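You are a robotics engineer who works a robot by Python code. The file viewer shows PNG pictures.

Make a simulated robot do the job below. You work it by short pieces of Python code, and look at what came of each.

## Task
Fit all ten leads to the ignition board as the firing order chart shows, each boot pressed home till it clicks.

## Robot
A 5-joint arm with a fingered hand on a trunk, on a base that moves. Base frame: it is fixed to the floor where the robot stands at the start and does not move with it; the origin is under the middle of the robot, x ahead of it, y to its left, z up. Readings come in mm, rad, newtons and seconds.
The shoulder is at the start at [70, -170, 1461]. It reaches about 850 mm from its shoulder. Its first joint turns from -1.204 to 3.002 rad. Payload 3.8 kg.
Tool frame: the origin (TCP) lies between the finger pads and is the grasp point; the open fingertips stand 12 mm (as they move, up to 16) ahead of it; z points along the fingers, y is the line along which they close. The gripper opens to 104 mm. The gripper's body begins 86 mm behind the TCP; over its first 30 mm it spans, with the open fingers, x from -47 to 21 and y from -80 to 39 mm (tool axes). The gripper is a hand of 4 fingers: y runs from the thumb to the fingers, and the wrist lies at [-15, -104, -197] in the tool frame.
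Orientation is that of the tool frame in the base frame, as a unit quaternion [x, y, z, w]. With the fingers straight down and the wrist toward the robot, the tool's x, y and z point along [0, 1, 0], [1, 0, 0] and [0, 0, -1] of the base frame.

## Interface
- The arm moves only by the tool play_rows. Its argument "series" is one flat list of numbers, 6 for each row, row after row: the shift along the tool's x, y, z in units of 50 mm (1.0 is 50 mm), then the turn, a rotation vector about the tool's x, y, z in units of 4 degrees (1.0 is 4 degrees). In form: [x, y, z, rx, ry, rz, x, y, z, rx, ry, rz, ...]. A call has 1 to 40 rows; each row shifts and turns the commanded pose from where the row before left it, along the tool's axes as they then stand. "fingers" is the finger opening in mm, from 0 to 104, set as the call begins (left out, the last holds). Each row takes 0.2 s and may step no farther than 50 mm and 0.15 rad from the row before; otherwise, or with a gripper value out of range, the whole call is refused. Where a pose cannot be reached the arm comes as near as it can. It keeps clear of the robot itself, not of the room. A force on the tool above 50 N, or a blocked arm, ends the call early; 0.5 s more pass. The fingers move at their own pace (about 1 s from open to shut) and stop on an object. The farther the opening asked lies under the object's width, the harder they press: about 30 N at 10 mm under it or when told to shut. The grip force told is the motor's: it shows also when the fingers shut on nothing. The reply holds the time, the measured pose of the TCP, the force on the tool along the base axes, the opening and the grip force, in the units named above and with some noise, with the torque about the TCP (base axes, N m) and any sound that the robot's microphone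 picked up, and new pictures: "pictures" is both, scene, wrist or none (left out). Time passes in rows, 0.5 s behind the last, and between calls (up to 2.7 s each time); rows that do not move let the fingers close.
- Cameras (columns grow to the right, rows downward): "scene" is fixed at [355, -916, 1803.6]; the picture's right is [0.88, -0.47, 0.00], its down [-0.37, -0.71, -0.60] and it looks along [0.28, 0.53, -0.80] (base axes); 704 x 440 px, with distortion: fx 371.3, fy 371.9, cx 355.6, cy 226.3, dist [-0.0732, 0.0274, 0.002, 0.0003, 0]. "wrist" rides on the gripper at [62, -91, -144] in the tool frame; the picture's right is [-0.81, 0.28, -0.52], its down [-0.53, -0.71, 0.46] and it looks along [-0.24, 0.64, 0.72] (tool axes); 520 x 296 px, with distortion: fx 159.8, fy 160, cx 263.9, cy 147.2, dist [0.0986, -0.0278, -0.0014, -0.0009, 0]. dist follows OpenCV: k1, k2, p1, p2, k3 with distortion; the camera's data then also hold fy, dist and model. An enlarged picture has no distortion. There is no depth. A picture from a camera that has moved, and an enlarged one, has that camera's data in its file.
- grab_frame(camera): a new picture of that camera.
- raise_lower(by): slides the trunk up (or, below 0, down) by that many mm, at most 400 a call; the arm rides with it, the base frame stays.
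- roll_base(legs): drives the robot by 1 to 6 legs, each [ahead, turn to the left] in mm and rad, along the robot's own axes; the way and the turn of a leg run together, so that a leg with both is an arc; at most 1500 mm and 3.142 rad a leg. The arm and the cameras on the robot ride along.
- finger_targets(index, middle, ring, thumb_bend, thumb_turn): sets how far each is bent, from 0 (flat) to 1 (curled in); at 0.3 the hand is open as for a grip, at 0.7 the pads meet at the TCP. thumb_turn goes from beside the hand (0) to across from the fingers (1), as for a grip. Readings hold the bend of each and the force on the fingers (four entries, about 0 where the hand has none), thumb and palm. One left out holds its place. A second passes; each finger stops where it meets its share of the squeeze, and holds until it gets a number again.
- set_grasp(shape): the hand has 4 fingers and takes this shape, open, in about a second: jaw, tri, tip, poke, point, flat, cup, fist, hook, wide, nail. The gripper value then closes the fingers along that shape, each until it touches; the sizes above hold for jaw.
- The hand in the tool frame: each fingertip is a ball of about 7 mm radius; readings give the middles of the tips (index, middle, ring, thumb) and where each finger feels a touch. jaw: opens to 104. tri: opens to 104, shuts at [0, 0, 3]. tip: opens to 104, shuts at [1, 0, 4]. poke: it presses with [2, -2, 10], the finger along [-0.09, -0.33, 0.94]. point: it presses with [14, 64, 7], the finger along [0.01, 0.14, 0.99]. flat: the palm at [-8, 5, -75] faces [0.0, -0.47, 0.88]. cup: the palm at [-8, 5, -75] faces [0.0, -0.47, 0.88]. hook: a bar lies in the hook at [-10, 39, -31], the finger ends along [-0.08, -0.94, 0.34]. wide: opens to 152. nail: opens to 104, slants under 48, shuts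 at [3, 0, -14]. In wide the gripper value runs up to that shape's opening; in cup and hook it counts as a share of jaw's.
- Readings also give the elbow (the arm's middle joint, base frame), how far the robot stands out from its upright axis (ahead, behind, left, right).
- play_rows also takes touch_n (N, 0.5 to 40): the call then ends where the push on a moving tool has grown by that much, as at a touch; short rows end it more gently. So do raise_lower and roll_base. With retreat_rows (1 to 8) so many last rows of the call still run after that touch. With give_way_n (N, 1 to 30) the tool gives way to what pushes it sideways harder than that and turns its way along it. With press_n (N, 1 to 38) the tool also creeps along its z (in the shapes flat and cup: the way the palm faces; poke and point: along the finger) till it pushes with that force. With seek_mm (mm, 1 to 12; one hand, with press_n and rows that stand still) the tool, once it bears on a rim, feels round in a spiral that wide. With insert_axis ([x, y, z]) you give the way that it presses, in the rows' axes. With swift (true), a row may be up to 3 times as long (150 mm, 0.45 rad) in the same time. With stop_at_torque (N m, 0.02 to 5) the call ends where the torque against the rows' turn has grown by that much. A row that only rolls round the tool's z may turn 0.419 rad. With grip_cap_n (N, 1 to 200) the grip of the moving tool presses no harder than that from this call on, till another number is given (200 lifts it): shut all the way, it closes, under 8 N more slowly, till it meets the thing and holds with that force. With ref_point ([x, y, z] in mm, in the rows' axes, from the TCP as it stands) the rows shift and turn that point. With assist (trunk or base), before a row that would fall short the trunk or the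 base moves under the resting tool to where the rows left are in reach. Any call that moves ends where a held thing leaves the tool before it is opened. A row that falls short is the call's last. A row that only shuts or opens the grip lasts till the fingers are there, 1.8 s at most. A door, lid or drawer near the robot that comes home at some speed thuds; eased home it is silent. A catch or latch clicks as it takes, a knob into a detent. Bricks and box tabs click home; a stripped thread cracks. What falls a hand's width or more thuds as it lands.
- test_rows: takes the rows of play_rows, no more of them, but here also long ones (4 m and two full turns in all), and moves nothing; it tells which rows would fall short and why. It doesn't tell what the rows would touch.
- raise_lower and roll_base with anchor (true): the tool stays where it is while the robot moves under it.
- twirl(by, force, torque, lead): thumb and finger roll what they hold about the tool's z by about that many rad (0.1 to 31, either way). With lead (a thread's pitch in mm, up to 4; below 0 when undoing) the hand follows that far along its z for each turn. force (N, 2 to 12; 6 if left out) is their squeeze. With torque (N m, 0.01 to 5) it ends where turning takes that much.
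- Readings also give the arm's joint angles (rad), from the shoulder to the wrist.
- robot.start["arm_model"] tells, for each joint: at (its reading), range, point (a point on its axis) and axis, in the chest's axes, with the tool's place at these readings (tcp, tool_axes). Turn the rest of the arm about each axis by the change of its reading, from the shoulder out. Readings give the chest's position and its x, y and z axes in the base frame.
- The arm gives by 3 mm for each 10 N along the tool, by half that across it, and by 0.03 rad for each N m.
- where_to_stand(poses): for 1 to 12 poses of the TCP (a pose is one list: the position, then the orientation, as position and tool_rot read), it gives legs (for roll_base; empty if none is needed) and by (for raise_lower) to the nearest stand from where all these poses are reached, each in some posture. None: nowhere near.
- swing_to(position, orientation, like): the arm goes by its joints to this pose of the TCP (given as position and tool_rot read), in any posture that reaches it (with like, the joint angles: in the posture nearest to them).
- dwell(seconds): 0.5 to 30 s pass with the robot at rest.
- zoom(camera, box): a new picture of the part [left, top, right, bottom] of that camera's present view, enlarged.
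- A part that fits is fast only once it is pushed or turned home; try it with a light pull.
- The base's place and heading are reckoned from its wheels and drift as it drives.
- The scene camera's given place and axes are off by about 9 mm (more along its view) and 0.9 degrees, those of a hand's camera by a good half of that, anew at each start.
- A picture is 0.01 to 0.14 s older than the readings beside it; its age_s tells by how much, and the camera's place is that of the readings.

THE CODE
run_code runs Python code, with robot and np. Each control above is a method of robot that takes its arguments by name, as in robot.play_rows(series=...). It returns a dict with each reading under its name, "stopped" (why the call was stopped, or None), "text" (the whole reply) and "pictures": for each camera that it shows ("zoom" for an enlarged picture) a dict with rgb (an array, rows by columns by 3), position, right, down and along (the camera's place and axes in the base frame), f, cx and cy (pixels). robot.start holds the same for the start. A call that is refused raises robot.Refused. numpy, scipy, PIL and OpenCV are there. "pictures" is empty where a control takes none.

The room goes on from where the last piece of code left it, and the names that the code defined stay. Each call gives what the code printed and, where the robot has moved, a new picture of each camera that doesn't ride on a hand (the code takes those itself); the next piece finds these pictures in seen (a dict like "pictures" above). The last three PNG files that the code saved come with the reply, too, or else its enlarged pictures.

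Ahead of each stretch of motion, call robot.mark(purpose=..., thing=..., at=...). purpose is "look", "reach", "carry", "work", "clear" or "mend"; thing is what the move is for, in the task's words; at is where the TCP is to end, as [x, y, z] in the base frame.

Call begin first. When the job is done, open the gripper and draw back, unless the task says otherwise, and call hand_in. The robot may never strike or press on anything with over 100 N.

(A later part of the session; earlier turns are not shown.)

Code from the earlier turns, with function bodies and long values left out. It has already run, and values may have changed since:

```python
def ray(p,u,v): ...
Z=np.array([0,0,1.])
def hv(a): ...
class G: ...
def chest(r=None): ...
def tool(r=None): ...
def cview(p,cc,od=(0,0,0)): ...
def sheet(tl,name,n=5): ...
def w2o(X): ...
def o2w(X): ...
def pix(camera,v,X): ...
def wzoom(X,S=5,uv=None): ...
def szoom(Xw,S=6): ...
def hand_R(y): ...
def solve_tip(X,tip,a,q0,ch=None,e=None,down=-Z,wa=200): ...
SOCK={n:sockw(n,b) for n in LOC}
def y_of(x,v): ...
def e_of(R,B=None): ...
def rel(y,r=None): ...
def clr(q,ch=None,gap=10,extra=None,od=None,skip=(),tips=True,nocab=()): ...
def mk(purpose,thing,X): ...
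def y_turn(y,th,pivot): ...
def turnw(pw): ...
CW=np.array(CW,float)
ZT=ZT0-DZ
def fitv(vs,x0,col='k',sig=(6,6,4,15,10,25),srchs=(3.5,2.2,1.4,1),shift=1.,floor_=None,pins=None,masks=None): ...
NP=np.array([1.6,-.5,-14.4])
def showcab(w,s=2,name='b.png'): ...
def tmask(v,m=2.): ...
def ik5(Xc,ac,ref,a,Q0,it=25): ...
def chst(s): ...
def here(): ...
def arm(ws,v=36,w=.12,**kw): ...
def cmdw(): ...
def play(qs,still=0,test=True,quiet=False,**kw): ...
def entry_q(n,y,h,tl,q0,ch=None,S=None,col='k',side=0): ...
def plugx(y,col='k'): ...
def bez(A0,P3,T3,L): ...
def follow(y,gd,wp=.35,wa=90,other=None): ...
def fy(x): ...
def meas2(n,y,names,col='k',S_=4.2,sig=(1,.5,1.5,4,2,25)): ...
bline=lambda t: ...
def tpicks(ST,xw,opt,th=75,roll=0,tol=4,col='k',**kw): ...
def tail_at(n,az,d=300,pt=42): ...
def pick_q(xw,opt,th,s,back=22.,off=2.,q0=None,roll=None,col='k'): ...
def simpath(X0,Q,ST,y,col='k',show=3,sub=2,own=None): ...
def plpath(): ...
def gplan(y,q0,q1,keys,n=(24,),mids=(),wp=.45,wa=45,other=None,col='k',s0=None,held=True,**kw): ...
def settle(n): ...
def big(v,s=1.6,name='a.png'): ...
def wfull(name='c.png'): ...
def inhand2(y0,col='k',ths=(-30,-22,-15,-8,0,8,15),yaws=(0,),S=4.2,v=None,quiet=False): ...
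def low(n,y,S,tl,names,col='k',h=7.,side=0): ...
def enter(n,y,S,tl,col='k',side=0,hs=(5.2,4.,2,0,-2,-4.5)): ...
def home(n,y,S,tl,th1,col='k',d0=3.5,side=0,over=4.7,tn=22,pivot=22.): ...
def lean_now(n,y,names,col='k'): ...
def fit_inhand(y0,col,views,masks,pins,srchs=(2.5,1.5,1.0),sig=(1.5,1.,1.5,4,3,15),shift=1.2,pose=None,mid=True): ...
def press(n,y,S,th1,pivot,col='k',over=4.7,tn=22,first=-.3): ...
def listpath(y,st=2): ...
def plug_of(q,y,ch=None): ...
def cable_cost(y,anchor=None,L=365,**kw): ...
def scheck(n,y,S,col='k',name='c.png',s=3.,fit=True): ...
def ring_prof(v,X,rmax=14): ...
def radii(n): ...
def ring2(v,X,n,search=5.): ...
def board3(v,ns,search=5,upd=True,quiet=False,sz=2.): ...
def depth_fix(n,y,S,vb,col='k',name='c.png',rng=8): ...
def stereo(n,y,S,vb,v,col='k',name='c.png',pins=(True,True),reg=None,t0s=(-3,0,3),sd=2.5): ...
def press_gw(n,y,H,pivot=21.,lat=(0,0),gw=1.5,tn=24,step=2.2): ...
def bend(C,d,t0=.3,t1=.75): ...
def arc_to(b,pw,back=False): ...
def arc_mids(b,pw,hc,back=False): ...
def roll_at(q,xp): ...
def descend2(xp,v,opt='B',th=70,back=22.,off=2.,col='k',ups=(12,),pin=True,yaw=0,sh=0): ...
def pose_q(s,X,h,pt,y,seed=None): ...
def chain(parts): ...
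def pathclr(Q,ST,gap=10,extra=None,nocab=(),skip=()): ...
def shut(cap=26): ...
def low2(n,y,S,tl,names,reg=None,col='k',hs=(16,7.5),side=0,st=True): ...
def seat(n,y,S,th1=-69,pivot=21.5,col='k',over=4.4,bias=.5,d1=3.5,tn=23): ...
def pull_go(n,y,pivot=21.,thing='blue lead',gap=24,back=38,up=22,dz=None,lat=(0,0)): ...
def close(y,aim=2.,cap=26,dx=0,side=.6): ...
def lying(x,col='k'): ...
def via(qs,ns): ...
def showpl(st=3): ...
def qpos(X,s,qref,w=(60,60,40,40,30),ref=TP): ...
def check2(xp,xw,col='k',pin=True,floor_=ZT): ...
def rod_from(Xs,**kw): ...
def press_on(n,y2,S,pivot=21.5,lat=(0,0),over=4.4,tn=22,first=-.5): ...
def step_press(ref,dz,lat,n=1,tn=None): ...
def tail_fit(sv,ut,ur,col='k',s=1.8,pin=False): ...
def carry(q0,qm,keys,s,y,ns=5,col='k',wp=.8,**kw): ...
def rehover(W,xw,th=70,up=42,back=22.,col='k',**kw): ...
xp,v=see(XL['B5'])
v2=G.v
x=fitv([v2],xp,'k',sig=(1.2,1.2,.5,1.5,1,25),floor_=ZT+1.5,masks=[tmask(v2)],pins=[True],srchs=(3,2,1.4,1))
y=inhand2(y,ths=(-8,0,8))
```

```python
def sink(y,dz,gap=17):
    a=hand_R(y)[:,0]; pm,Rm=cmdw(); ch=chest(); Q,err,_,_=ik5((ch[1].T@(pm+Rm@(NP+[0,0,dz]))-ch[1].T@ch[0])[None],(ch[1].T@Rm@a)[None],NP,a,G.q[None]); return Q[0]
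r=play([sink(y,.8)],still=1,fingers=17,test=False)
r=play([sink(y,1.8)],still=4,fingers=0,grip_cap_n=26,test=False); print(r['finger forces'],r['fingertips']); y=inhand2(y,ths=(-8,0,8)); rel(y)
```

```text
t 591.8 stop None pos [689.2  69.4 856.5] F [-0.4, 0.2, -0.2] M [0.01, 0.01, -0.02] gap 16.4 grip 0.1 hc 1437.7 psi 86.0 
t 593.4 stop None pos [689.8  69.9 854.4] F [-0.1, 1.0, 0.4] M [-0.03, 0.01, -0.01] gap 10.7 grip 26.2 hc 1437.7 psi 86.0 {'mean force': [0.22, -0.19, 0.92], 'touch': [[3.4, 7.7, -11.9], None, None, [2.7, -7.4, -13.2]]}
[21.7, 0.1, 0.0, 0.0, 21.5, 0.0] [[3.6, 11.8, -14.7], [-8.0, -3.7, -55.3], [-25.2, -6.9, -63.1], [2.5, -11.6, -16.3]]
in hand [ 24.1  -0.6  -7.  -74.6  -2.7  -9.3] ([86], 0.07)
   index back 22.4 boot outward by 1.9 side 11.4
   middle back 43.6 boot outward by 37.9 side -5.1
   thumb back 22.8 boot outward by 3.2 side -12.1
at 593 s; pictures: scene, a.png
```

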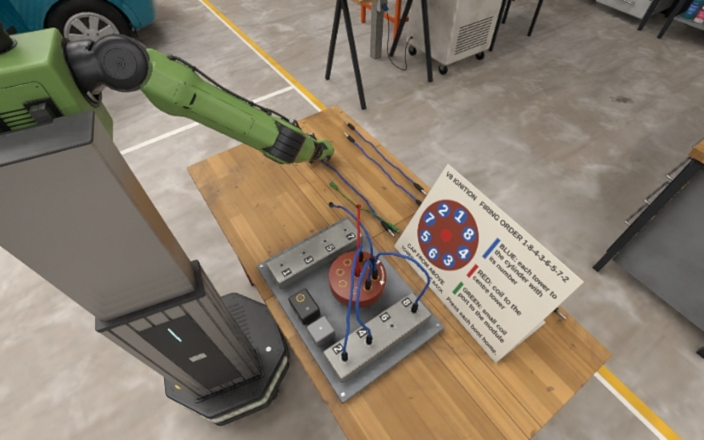

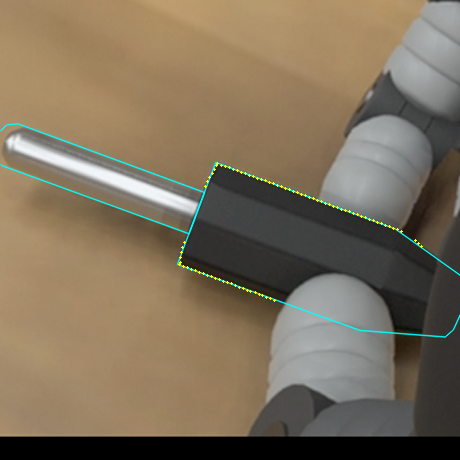

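```python
sv=szoom(np.array([660,-300,940.]),4); showcab(sv,1.8,'b.png')
y7=y.copy(); y7[5]=0; y7[4]=-1.5; s0=here(); SI=np.r_[s0[:2],11.,s0[3]]
qm=pose_q(SI,(565,-360,1140),280,70,y7,seed=np.array([-.66,1.5,2.2,0,-.5]))[0]; print(qm,plug_of(qm,y7,chst(s0)).round())
keys=[((718,190,990),97,0),((718,280,1150),102,5),((630,295,1210),140,25),((520,260,1195),200,48),((450,225,1165),270,66)]
Qr=carry(G.q,qm,keys,s0,y7); listpath(y7,3)
```

```text
[-0.69  1.74  2.04  0.44 -0.47] [ 400.  224. 1140.   -6.   70.   61.]
cost 12218 hard 19 th1 @1 soft 64 elbow @1 top 1199 len 755
[  85. 1438.] [696.  86. 871. 108.  -8.] [-0.5   0.85  1.21 -0.28  1.91] e 107
[  85. 1438.] [712. 147. 933. 101.  -4.] [-0.42  0.92  1.43 -0.7   1.95] e 96
[  85. 1438.] [ 719.  201. 1006.   99.   -1.] [-0.29  0.97  1.58 -1.    1.86] e 91
[  85. 1438.] [ 720.  249. 1088.  102.   -1.] [-0.18  1.04  1.69 -1.13  1.77] e 90
[  85. 1438.] [ 711.  278. 1158.  110.    1.] [-0.18  1.17  1.79 -1.12  1.71] e 94
[  85. 1438.] [ 667.  297. 1196.  130.   15.] [-0.3   1.39  1.9  -0.96  1.58] e -15
[  85. 1438.] [ 605.  318. 1195.  164.   32.] [-0.42  1.6   1.86 -0.47  1.34] e 13
[  85. 1438.] [ 545.  294. 1190. -153.   37.] [-0.46  1.65  1.68  0.32  1.01] e 52
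[  85. 1438.] [ 495.  250. 1184. -126.   50.] [-0.49  1.63  1.66  0.74  0.56] e 82
[  85. 1438.] [ 447.  229. 1163.  -95.   67.] [-0.59  1.68  1.8   0.74  0.08] e 101
[  85. 1438.] [ 400.  224. 1140.   -6.   70.] [-0.69  1.74  2.04  0.44 -0.47] e 120
at 593 s; pictures: b.png
```

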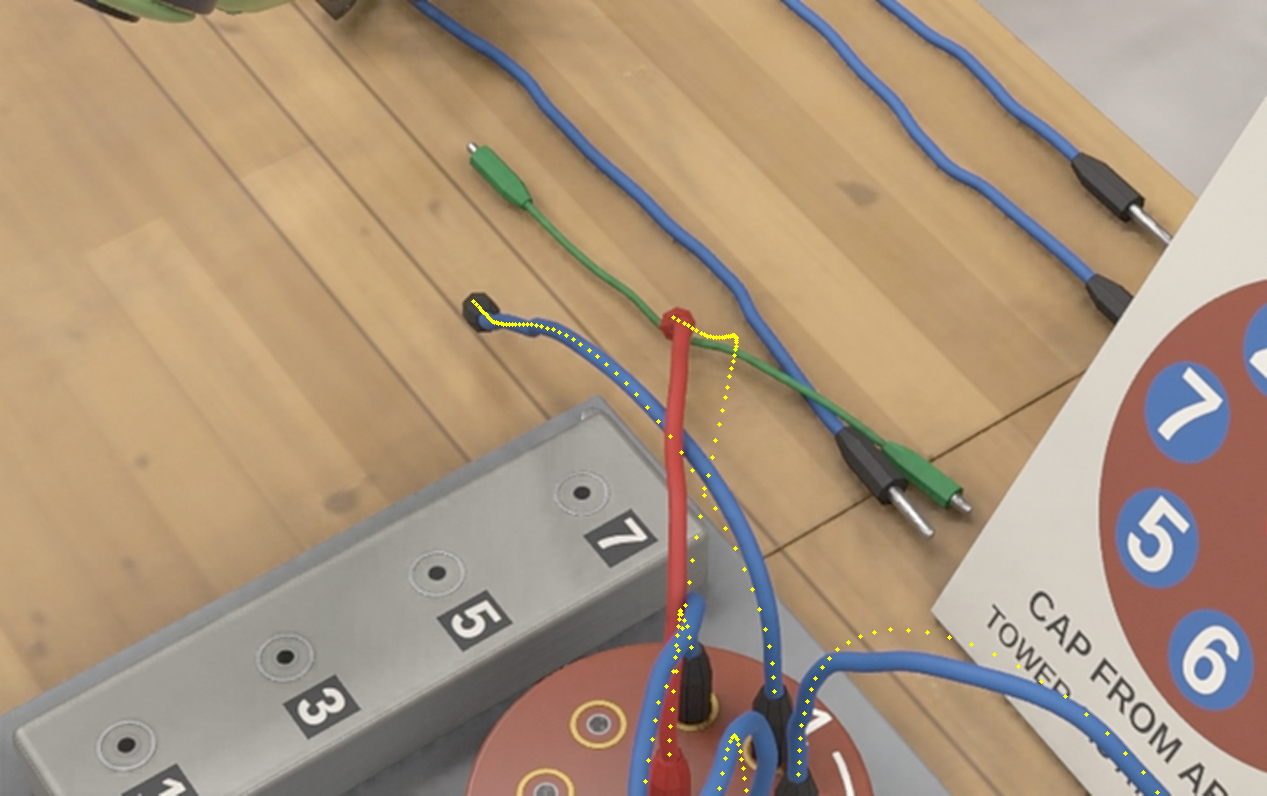

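```python
mk('carry','blue lead 7 to its tower',SOCK['T7']+[10,0,60])
r=arm(list(Qr[1:14]),v=26); print(r['finger forces'],r['finger_gap'])
sv=szoom(np.array([720,-100,930.]),3); big(sv,1.8,'b.png'); y1=inhand2(y7,ths=(-15,-8,0,8)); rel(y1)
```

```text
t 597.3 stop None pos [ 700.3  270.8 1166.6] F [0.2, -0.9, -0.6] M [0.01, 0.02, -0.01] gap 9.9 grip 25.8 hc 1437.7 psi 86.0 {'touch': [[2.6, 7.6, -13.1], None, None, [2.4, -7.5, -13.7]]}
[22.0, 0.0, 0.0, 0.1, 21.3, 0.1] 9.9
in hand [ 24.2   0.2  -7.4 -75.6  -0.7  -9.8] ([89], 0.04)
   index back 21.9 boot outward by 2.0 side 11.4
   middle back 44.7 boot outward by 42.0 side -2.7
   thumb back 23.1 boot outward by 3.3 side -12.1
at 598 s; pictures: scene, b.png, a.png
```

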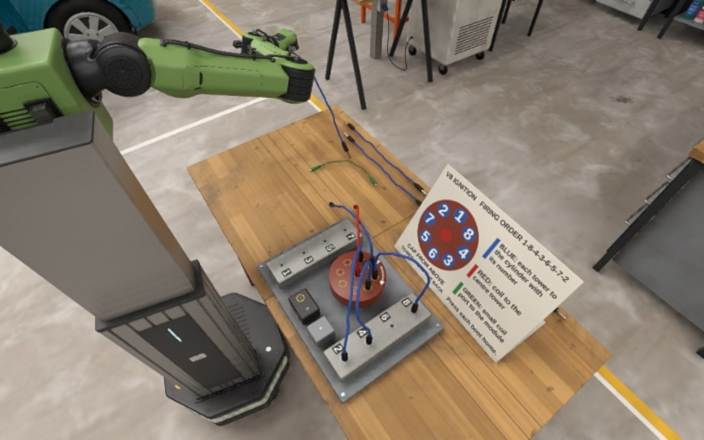

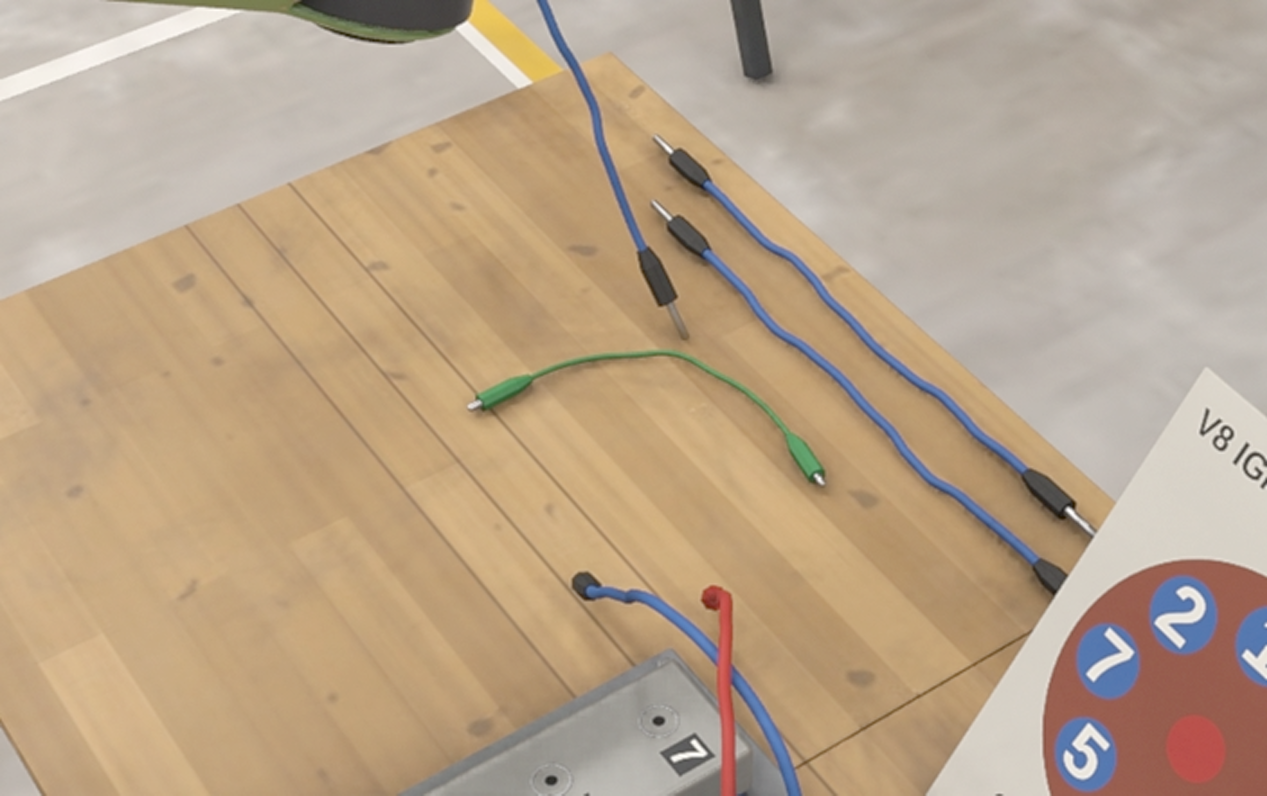

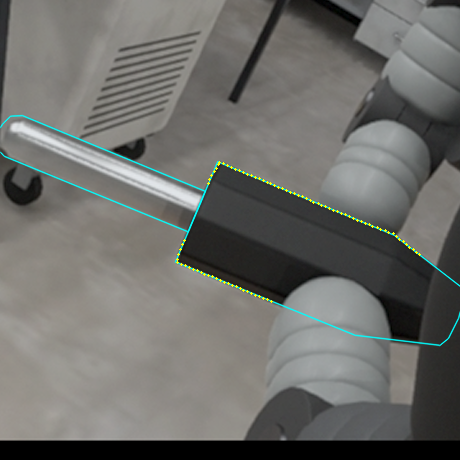

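```python
r=arm(list(Qr[14:]),v=24,w=.1); print(r['finger forces'],r['finger_gap'])
sv=szoom(np.array([330,220,980.]),2.6); big(sv,1.8,'b.png'); y1=inhand2(y7,ths=(-15,-8,0,8,15)); rel(y1); print(plug_of(G.q,y1,chst(here())).round())
```

```text
t 605.4 stop None pos [ 370.8  233.8 1158. ] F [-0.7, -0.1, -0.8] M [0.02, -0.06, -0.02] gap 9.8 grip 25.8 hc 1438.3 psi 86.0 {'touch': [[1.9, 7.7, -12.6], None, None, [3.1, -6.9, -14.4]]}
[22.7, 0.0, 0.0, 0.1, 22.1, 0.0] 9.8
in hand [ 24.   -0.5  -8.9 -79.5  -2.5  -5.6] ([86], 0.01)
   index back 21.7 boot outward by 2.0 side 11.4
   middle back 41.2 boot outward by 43.4 side -3.3
   thumb back 22.0 boot outward by 3.3 side -12.0
[ 401.  222. 1141.  -16.   66.   46.]
at 606 s; pictures: scene, b.png, a.png
```

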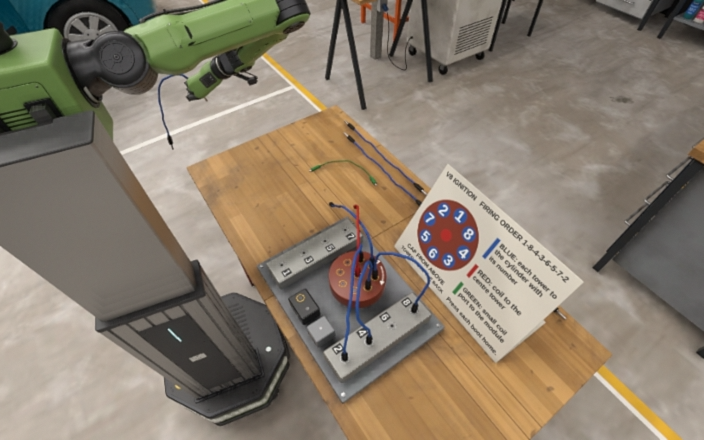

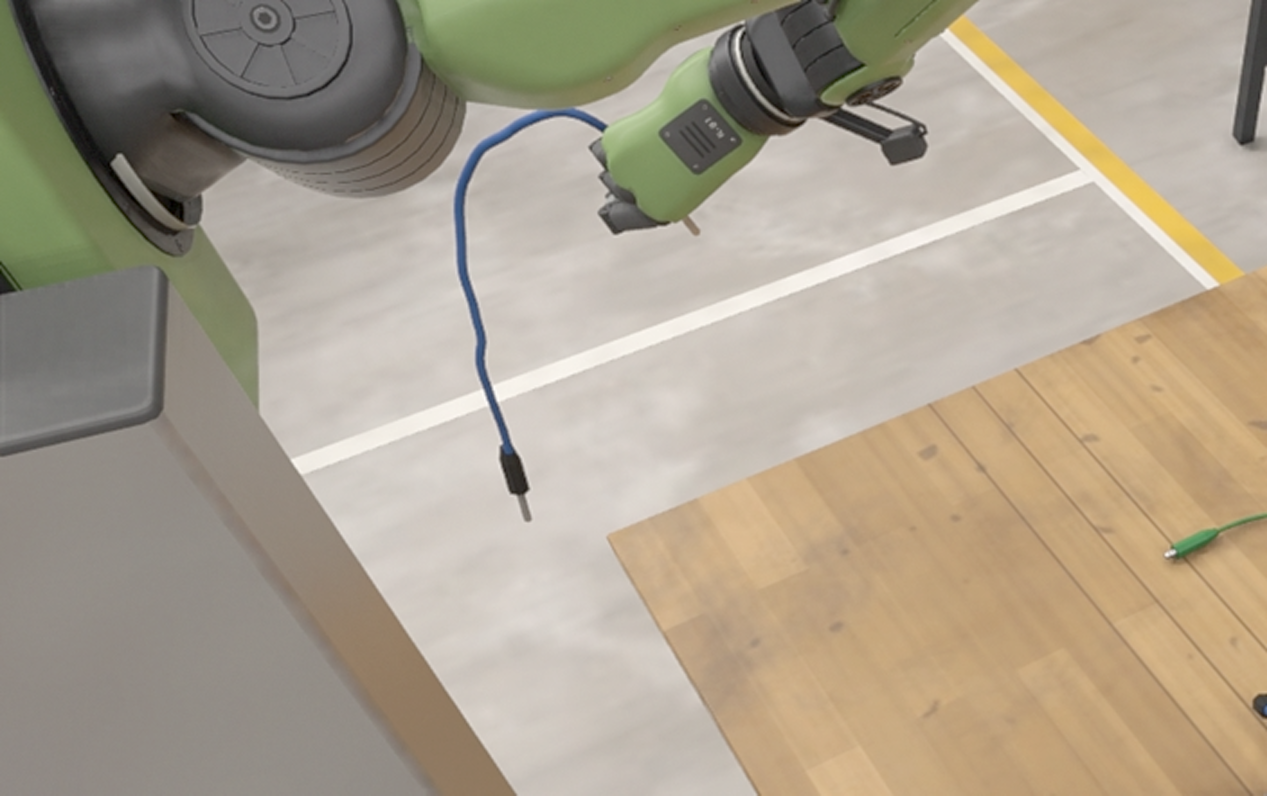

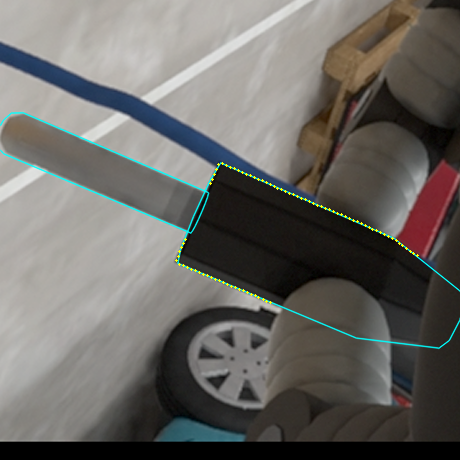

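```python
wv=cview(robot.grab_frame(camera='wrist')['pictures']['wrist'],CW); big(wv,2.4,'c.png')
o,d=ray(sv,528/1.8,519/1.8)
for z in (840,860,880,900,920): X=o+d*(z-o[2])/d[2]; print(z,X.round(),(np.array(pix('wrist',wv,w2o(X)))*2.4).round())
```

```text
840 [200. 324. 840.] [439. 264.]
860 [203. 298. 860.] [452. 250.]
880 [207. 272. 880.] [467. 234.]
900 [210. 246. 900.] [483. 216.]
920 [213. 220. 920.] [501. 197.]
at 609 s; pictures: c.png
```

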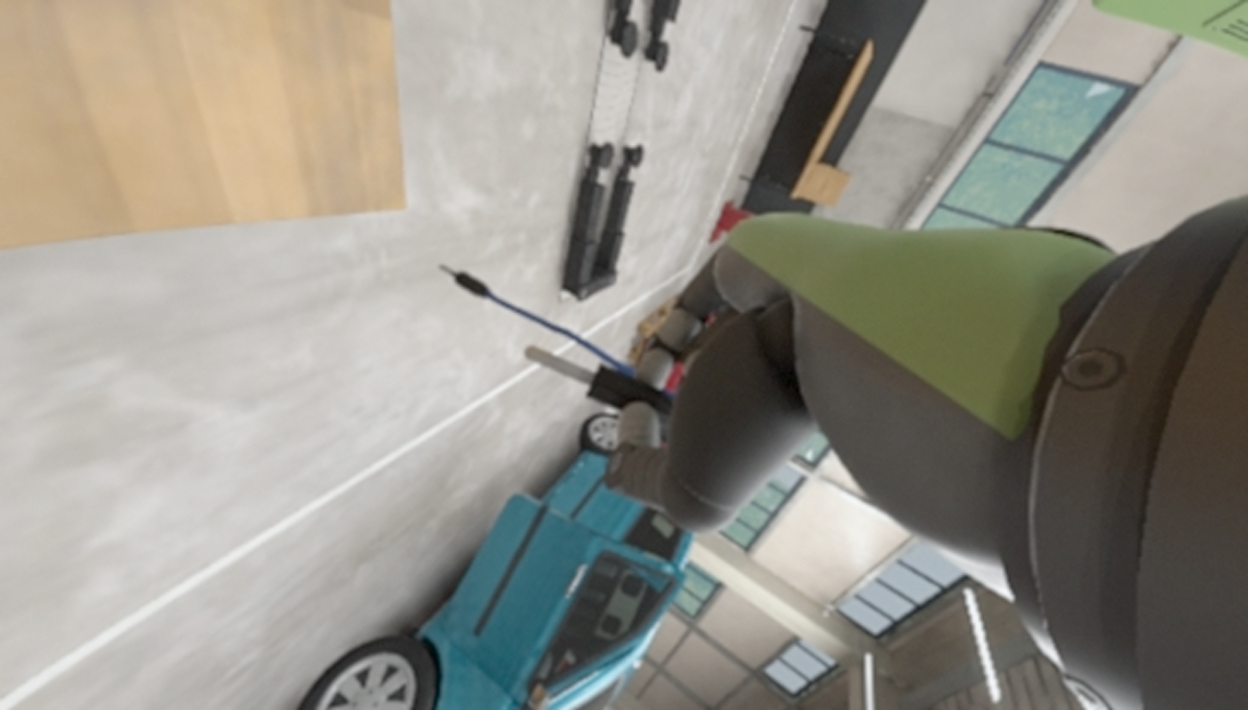

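```python
y7=y1.copy(); y7[5]=0; s0=here()
for X,h,pt in (((400,222,1185),0,68),((405,232,1185),5,70),((405,232,1185),0,75)):
    for q in pose_q(s0,X,h,pt,y7): print(X,h,pt,q.round(2),plug_of(q,y7,chst(SI))[:5].round(),pathclr(*chain([(q,s0,SI)]),extra=plugx(y7,'k')))
```

```text
(400, 222, 1185) 0 68 [-0.65  1.88  1.91  0.81 -0.49] [ 563. -360. 1184.  -74.   68.] hard 182 plug @18 soft 64 elbow @0
(405, 232, 1185) 5 70 [-0.61  1.79  1.92  0.75 -0.51] [ 574. -362. 1184.  -69.   70.] hard 179 plug @18 soft 64 elbow @0
(405, 232, 1185) 0 75 [-0.59  1.7   1.92  0.74 -0.46] [ 574. -362. 1184.  -74.   75.] hard 180 plug @18 soft 64 elbow @0
at 609 s; pictures: none, as the robot has not moved
```

```python
q=pose_q(s0,(403,228,1188),3,70,y7)[0]; arm([q],v=20,w=.08); turnw(11.); print(here(),G.last['finger forces'])
y1=inhand2(y7,ths=(-15,-8,0,8,15)); rel(y1); print(plug_of(G.q,y1,chst(here())).round())
sv=szoom(np.array([540,-250,980.]),2.8); big(sv,1.8,'b.png'); wv=cview(robot.grab_frame(camera='wrist')['pictures']['wrist'],CW); big(wv,2.4,'c.png')
```

```text
t 610.7 stop None pos [ 370.2  236.1 1206.5] F [0.0, -0.1, -0.5] M [0.04, -0.04, 0.01] gap 9.9 grip 26.2 hc 1438.0 psi 86.0 {'touch': [[1.3, 7.7, -12.0], None, None, [2.5, -7.4, -13.8]]}
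t 614.3 stop None pos [ 563.5 -356.5 1205.6] F [-0.7, -1.0, -0.8] M [-0.04, -0.01, 0.01] gap 9.9 grip 26.1 hc 1437.1 psi 10.5 {'touch': [[2.6, 6.7, -12.3], None, None, [2.2, -8.2, -13.8]]}
[  96.04 -176.47   10.48 1437.1 ] [22.4, 0.0, 0.0, 0.0, 21.7, 0.0]
in hand [ 24.2   0.4  -7.3 -77.3  -0.2 -10.8] ([88], 0.04)
   index back 21.7 boot outward by 2.7 side 11.3
   middle back 43.5 boot outward by 43.4 side -2.5
   thumb back 23.1 boot outward by 4.0 side -12.1
[ 568. -362. 1187.  -69.   73.   49.]
at 616 s; pictures: scene, a.png, b.png, c.png
```

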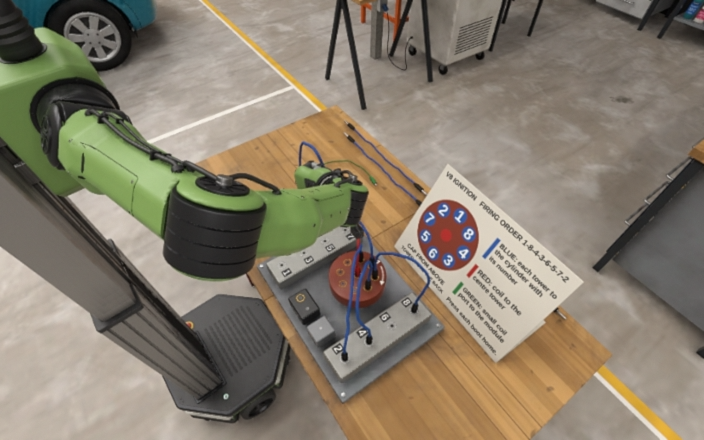

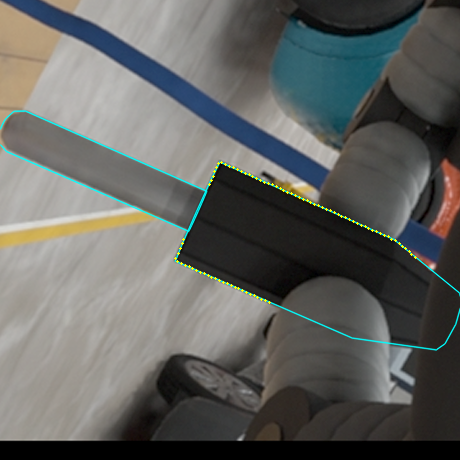

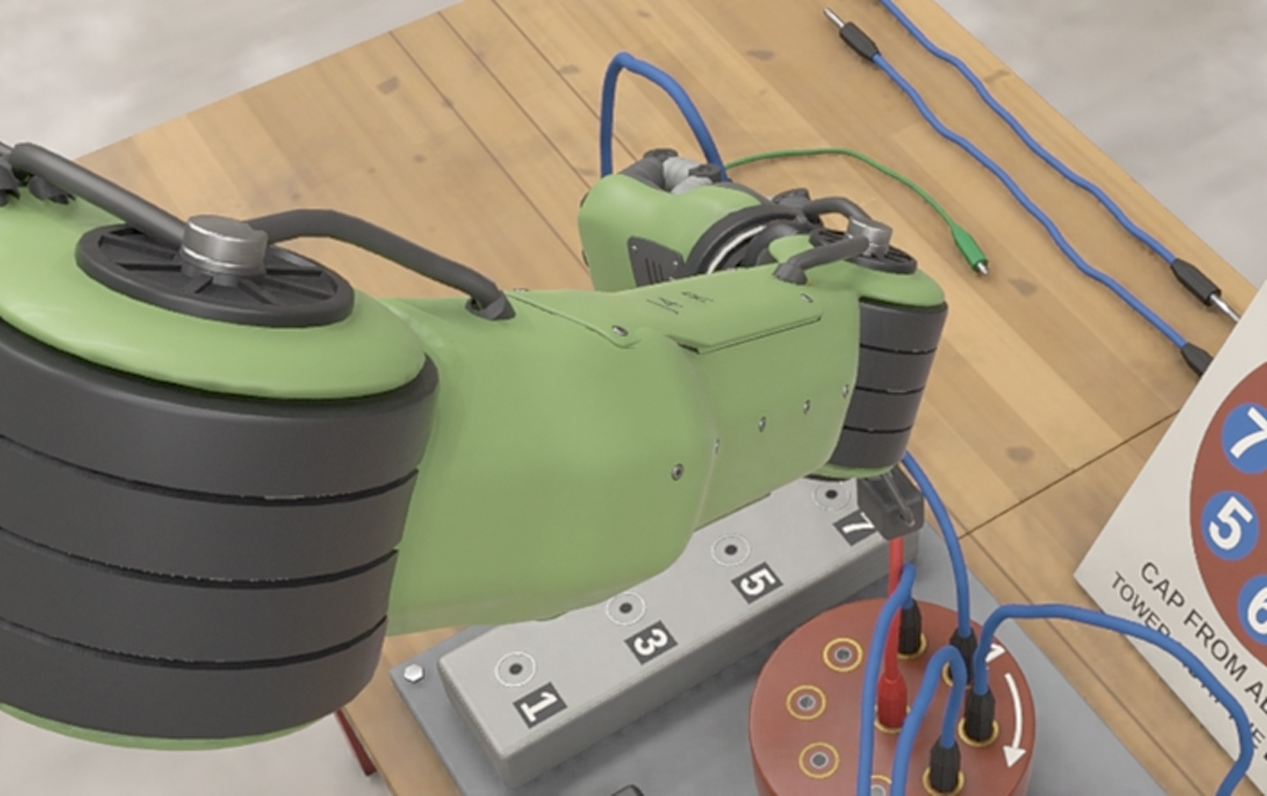

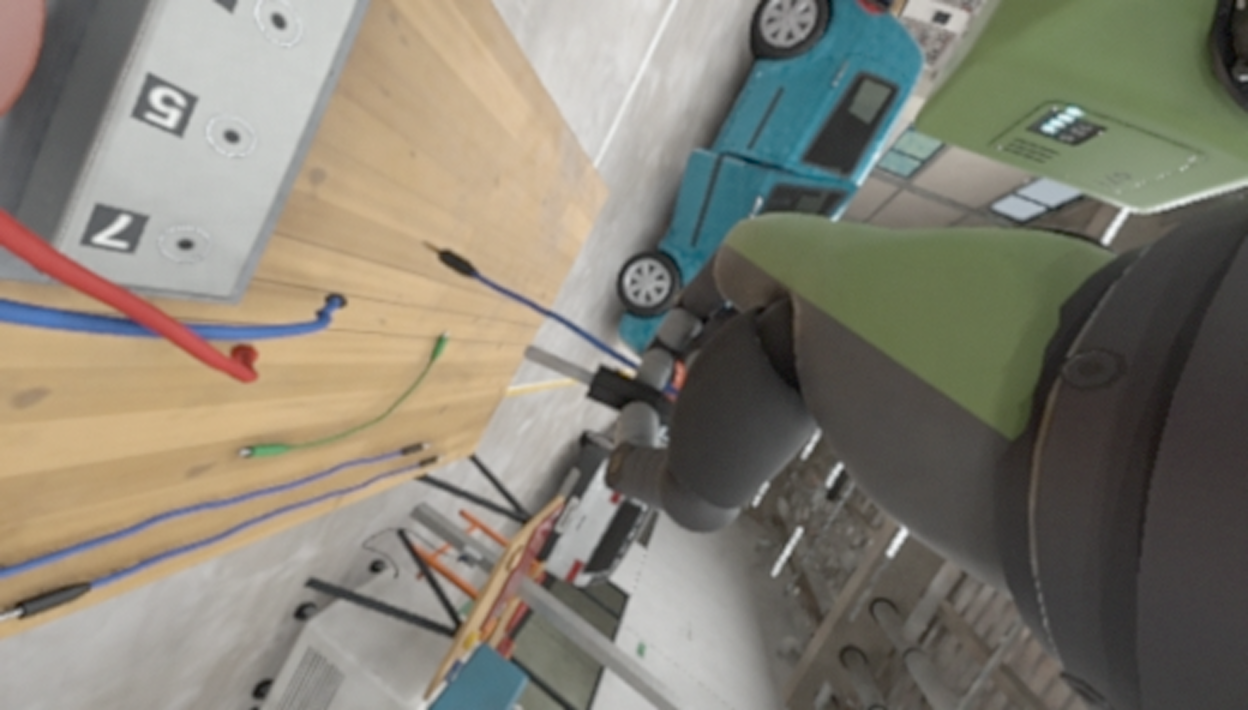

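```python
print(G.od); NM=['c5','c7','c3']; vb=wzoom(np.mean([w2o(SOCK[m]) for m in NM],0),2.6); Bd,xb=board3(vb,NM,search=9,upd=True); print(G.od)
o,d=ray(wv,424/2.4,242/2.4); print([o2w(o+d*(z-o[2])/d[2]).round() for z in (870,890,910)])
y7=y1.copy(); y7[5]=0; y7[4]=-1; TL=-7
qI,e=entry_q('T7',y7,22,TL,[-.5,.7,1.8,.1,-.75]); print(qI.round(2),e,clr(qI))
W=gplan(y7,G.q,qI,[((560,-365,1130),-76,74),((540,-395,1060),-90,82),((545,-425,1010),180,84)],n=(20,),mh=22,ms=22); listpath(y7,2)
```

```text
[8.96 8.29 0.43]
board [ 1.7  1.7  0.6 -0.4  3.4 -9.4] [('c5', np.float64(0.41), np.float64(-0.9), 0.0), ('c7', np.float64(0.34), np.float64(-0.6), 0.1), ('c3', np.float64(0.42), np.float64(-1.3), 0.1)]
[ 8.33  8.27 -2.65]
[array([ 554., -126.,  870.]), array([ 554., -148.,  890.]), array([ 554., -170.,  910.])]
[-0.51  0.72  1.83  0.06 -0.7 ] -16.414482489256876 ((18.8, 'th1', 'boot C'), (5.3, 'th1', 'r'))
cost 1113 hard 21 plug @19 soft 15 th1 @19 top 1206 len 234
[  10. 1437.] [ 567. -364. 1187.  -68.   73.] [-0.62  1.82  1.91  0.79 -0.49] e 58
[  10. 1437.] [ 564. -364. 1163.  -69.   74.] [-0.64  1.71  1.96  0.65 -0.53] e 51
[  10. 1437.] [ 560. -366. 1140.  -71.   75.] [-0.67  1.59  2.    0.53 -0.58] e 44
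[  10. 1437.] [ 554. -371. 1118.  -74.   76.] [-0.69  1.46  2.03  0.42 -0.63] e 37
[  10. 1437.] [ 548. -379. 1097.  -79.   78.] [-0.71  1.33  2.04  0.34 -0.67] e 29
[  10. 1437.] [ 543. -388. 1076.  -86.   80.] [-0.71  1.2   2.03  0.29 -0.71] e 21
[  10. 1437.] [ 540. -399. 1056. -102.   82.] [-0.7   1.08  2.    0.26 -0.72] e 12
[  10. 1437.] [ 541. -410. 1036. -132.   84.] [-0.68  0.97  1.96  0.22 -0.71] e 4
[  10. 1437.] [ 547. -420. 1018. -166.   84.] [-0.64  0.88  1.92  0.17 -0.69] e -4
[  10. 1437.] [ 559. -429. 1004.  174.   83.] [-0.58  0.8   1.88  0.12 -0.69] e -11
[  10. 1437.] [ 578. -437.  994.  164.   83.] [-0.51  0.72  1.83  0.06 -0.7 ] e -17
at 616 s; pictures: 1386_zoom.png
```

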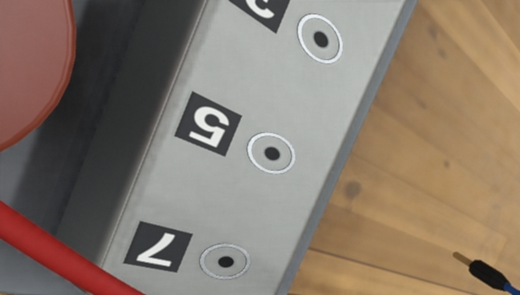

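```python
r=arm(list(W[0]),v=22,still=1); print(r['finger forces'])
y1=inhand2(y7,ths=(-15,-8,0,8,15)); rel(y1); NM=['T7','T5','T6']; y,S=meas2('T7',y1,NM); big(G.vb,1.8,'b.png')
sv=szoom(np.array([570,-330,960.]),3.6); big(sv,1.8,'c.png')
```

```text
t 618.7 stop None pos [ 583.8 -448.  1014.9] F [0.6, 0.2, -0.4] M [0.0, 0.03, 0.01] gap 9.9 grip 26.2 hc 1437.1 psi 10.5 {'touch': [[1.7, 6.7, -12.0], None, None, [4.1, -7.9, -13.8]]}
[21.9, 0.0, 0.0, 0.0, 21.8, 0.0]
in hand [ 24.1   1.   -6.1 -75.    1.3 -11.1] ([80], 0.2)
   index back 21.8 boot outward by 3.0 side 11.3
   middle back 45.5 boot outward by 42.8 side -1.9
   thumb back 23.8 boot outward by 4.3 side -12.0
board [ -1.1  -2.9   2.    1.2  -2.2 -13.6] [('T7', np.float64(0.41), np.float64(1.2), 0.2), ('T5', np.float64(0.41), np.float64(1.6), 0.1), ('T6', np.float64(0.23), np.float64(0.7), 0.0)]
y [ 24.1   0.9  -6.2 -75.3   1.2 -11.5] [79] 0.18 ball-S [ 3.   3.2 21.6] dir [-0.07  0.06 -1.  ]
at 619 s; pictures: scene, a.png, b.png, c.png
```

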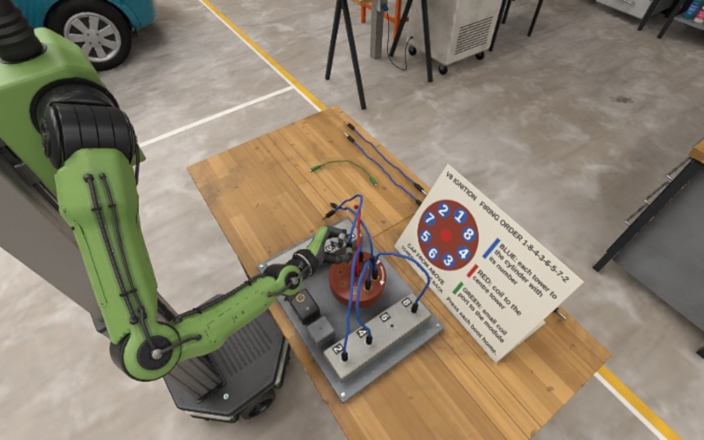

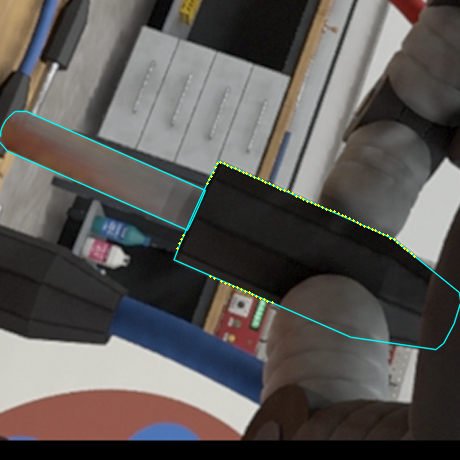

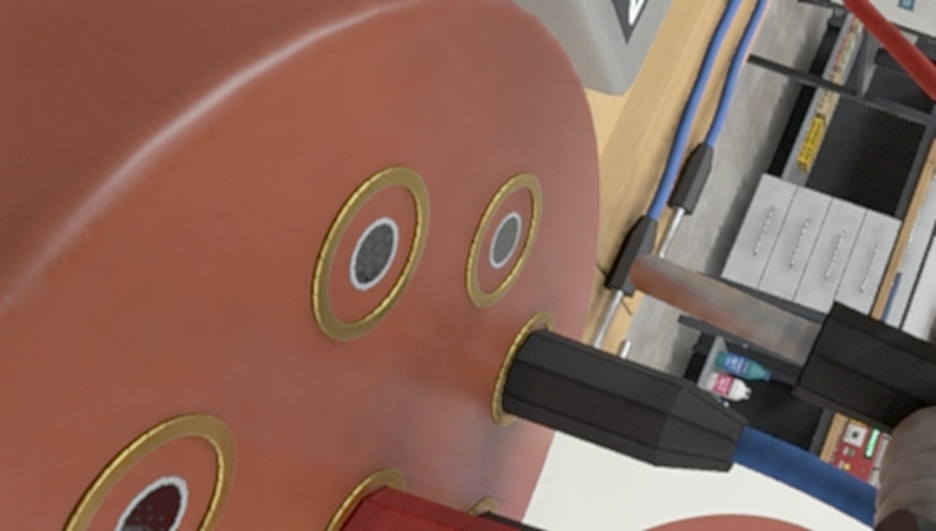

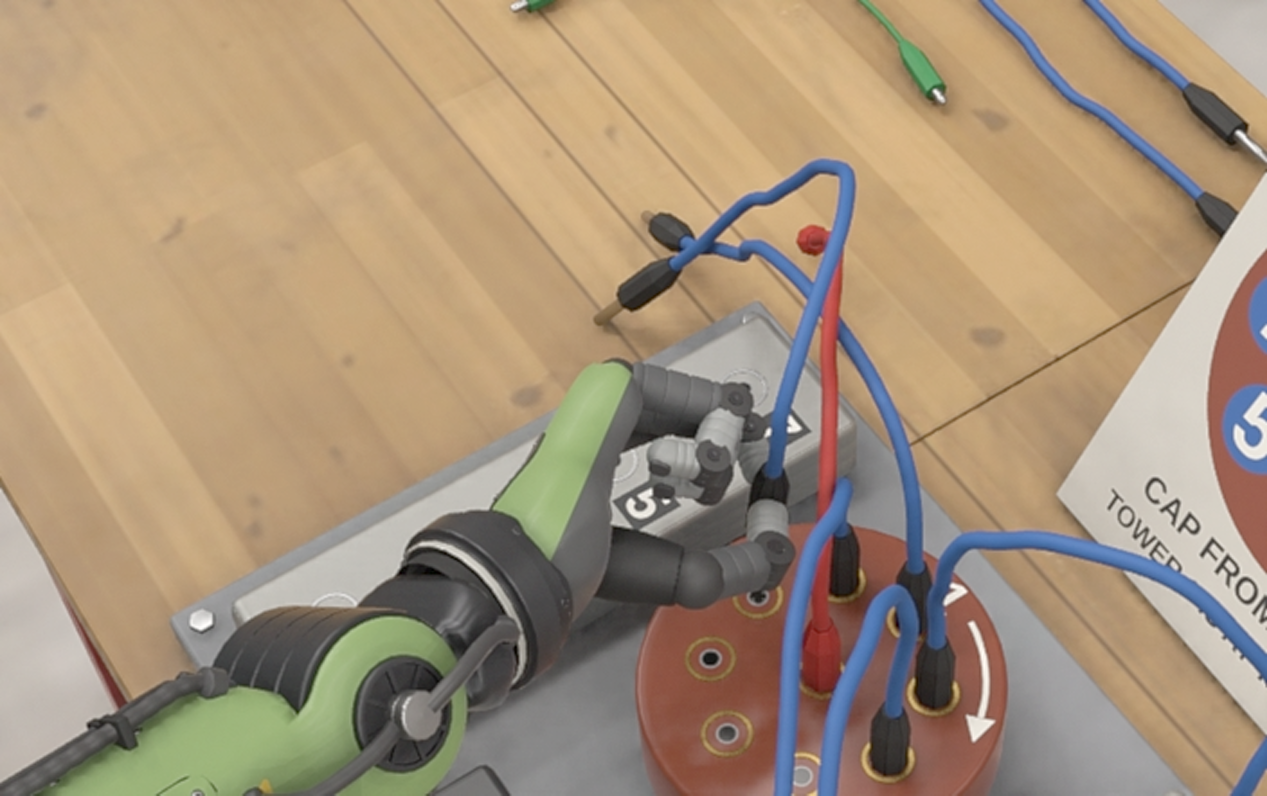

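```python
TL=-5; y,S=low2('T7',y,S,TL,['T7','T5','T6'],reg=['T5','T6'],hs=(14,7.5)); rel(y)
```

```text
e -17 ((10.8, 'th1', 'boot C'), (8.2, 'th1', 'r'))
t 619.7 stop None pos [ 582.4 -450.1 1001.6] F [-0.1, 0.3, 0.5] M [-0.03, 0.0, -0.01] gap 9.9 grip 25.6 hc 1437.1 psi 10.5 {'touch': [[2.4, 6.7, -11.2], None, None, [3.3, -7.9, -13.5]]}
board [ 1.5  0.5  2.1  1.8 -3.8 -4.9] [('T7', np.float64(0.38), np.float64(-1.5), 0.2), ('T5', np.float64(0.42), np.float64(-1.4), 0.1)]
y [ 24.3   1.   -6.4 -75.5   1.4 -25.1] [81] 0.13 ball-S [0.1 1.2 7.4] dir [-0.09  0.03 -1.  ]
stereo y [ 24.3   0.8  -6.2 -75.5   1.  -15.3] t -0.2 [-0. -0. -0.] [102, 75] 133 ball-S [0.4 0.9 7.3] dir [-0.09  0.02 -1.  ]
   index back 22.0 boot outward by 3.0 side 11.4
   middle back 45.3 boot outward by 43.0 side -2.0
   thumb back 23.8 boot outward by 4.3 side -12.0
at 620 s; pictures: scene, a.png, b.png, c.png
```

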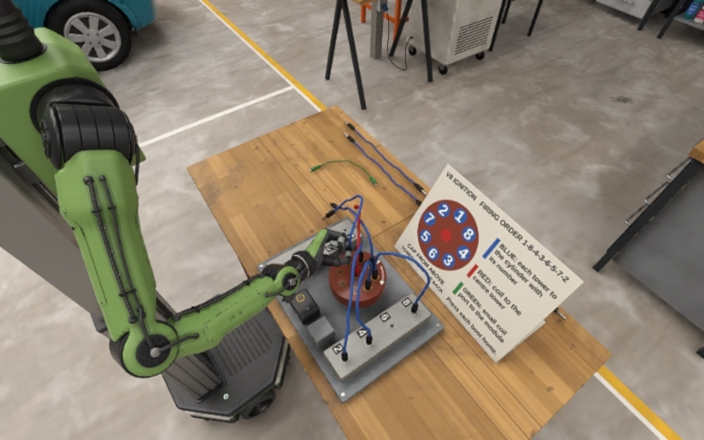

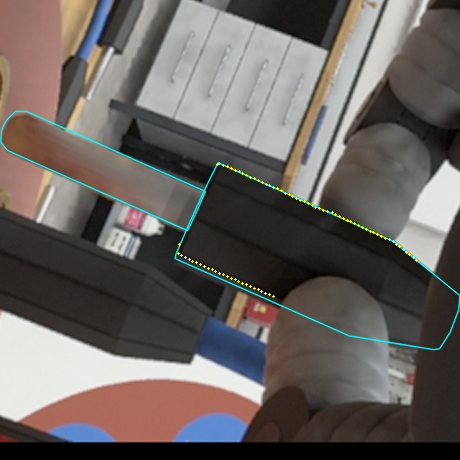

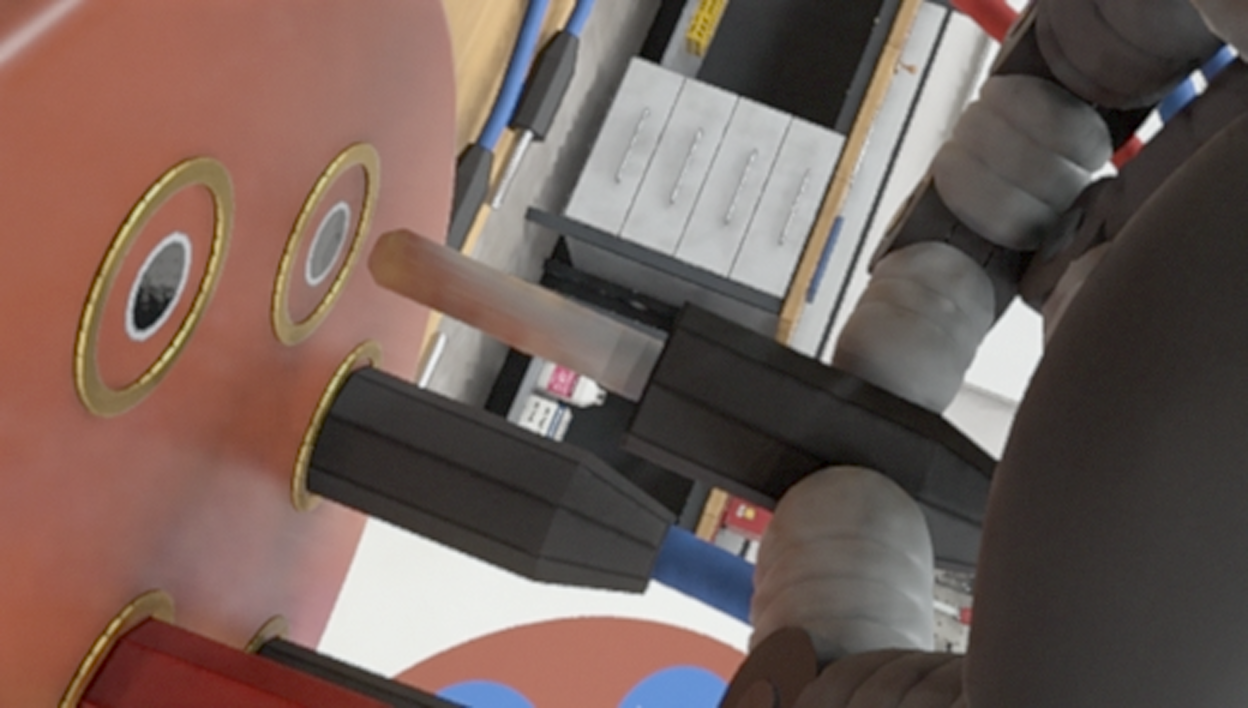

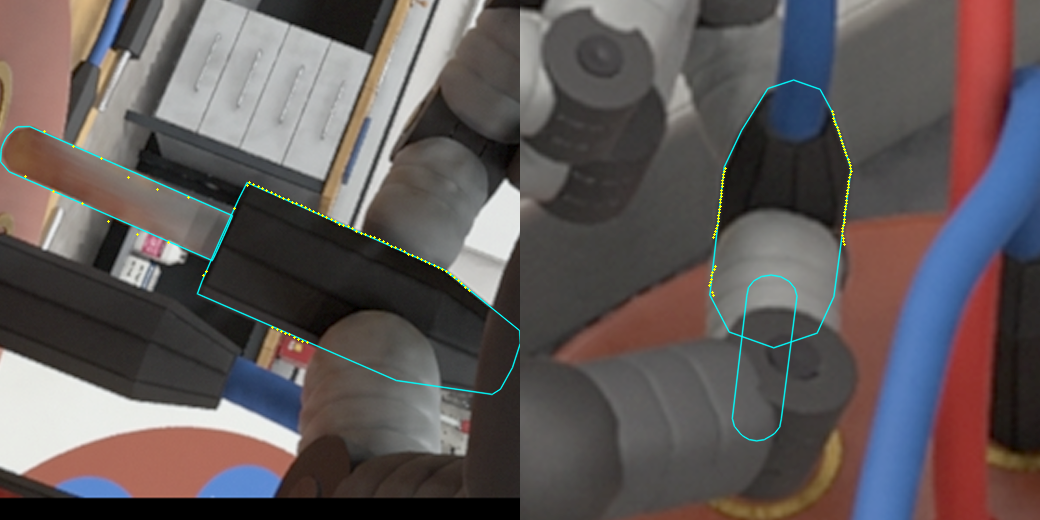

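```python
def seat2(n,y,S,th1=-69,pivot=21.5,col='k',d1=3.5,first=4.5,kf=.16,fmax=20,nmax=9,bias=(.5,.8)):
    pm,Rm=cmdw(); a=hand_R(y)[:,0]; ref=y[:3]-pivot*a; X0=pm+Rm@ref; e=e_of(Rm); T=S[:2]-bias[0]*hv(e)[:2]-bias[1]*hv(e+90)[:2]; y2=y_turn(y,th1,pivot); a2=hand_R(y2)[:,0]; q=G.q; qs=[]
    m=max(2,int(np.ceil(np.linalg.norm(T-X0[:2])/3)))
    for t in np.arange(1,m+1)/m:
        at=Rm.T@(-Z)*(1-t)+a2*t; q,_,e,er=solve_tip(np.r_[X0[:2]+(T-X0[:2])*t,X0[2]-d1*t*t],ref,at/np.linalg.norm(at),q); assert er<.05; qs.append(q)
    z=X0[2]-d1; zh=S[2]+pivot; dz=first; G.lat=np.zeros(2)
    for i in range(nmax):
        for zz in np.linspace(z,z-dz,int(np.ceil(dz/2.6))+1)[1:]: q,_,e,er=solve_tip(np.r_[T,zz],ref,a2,q); qs.append(q)
        r=play(qs,touch_n=26,still=2,test=False,quiet=True); qs=[]; z-=dz; q=G.q; F=np.array(r.get('mean force',r['wrist_force'])); print('left %.1f'%(z-zh),F,r['moment'],r.get('heard'),r['stopped'] or '')
        if r['stopped'] or r.get('heard') or z<zh-9: break
        err=F[:2]-(kf*max(F[2],0)+.2)*hv(e+90)[:2]; d=np.clip(np.sign(err)*np.maximum(np.abs(err)-.2,0)*.6,-2.5,2.5); T=T+d; G.lat+=d
        dz=float(np.clip((fmax-F[2])/2.4,.3,7 if z-zh<4 else 6)); 
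        if z-zh<1 and F[2]>fmax-1.5 and np.abs(err).max()<1: break
    p,R=tool(); G.v=wzoom(p+R@(y2[:3]-a2*2),4.2); big(G.v,1.8,'b.png'); print('lat',G.lat.round(1),r['finger forces']); return y2,r
mk('work','blue lead 7 in its tower',S+[0,0,22])
r=enter('T7',y,S,TL)
if not r['stopped'] and abs(r['wrist_force'][2])<2.5: y2,r=seat2('T7',y,S,pivot=22.8)
```

```text
t 621.2 stop None pos [ 582.3 -450.9  989.9] F [0.3, -0.4, 0.6] M [-0.01, 0.04, 0.0] gap 9.6 grip 25.9 hc 1437.1 psi 10.5 {'touch': [[2.0, 7.0, -12.1], None, None, [2.9, -8.3, -12.7]]}
ball-S [ 0.   0.  -4.5]
left 14.2 [0.75 0.85 2.78] [0.04, -0.05, 0.01] None 
left 8.2 [ 1.57 -1.56  8.89] [0.05, 0.05, 0.01] None 
left 3.5 [-1.05 -1.36 13.92] [0.1, 0.1, 0.02] None 
left 1.0 [ 0.67  1.19 11.53] [0.12, 0.09, -0.02] None 
left -2.5 [1.25 2.58 9.82] [0.09, 0.09, -0.03] None 
left -6.8 [ 0.62  1.78 10.79] [0.07, 0.13, -0.01] snap 
lat [-0.1 -3.6] [23.2, 0.1, 0.0, 0.0, 22.0, 0.0]
at 628 s; pictures: scene, b.png
```

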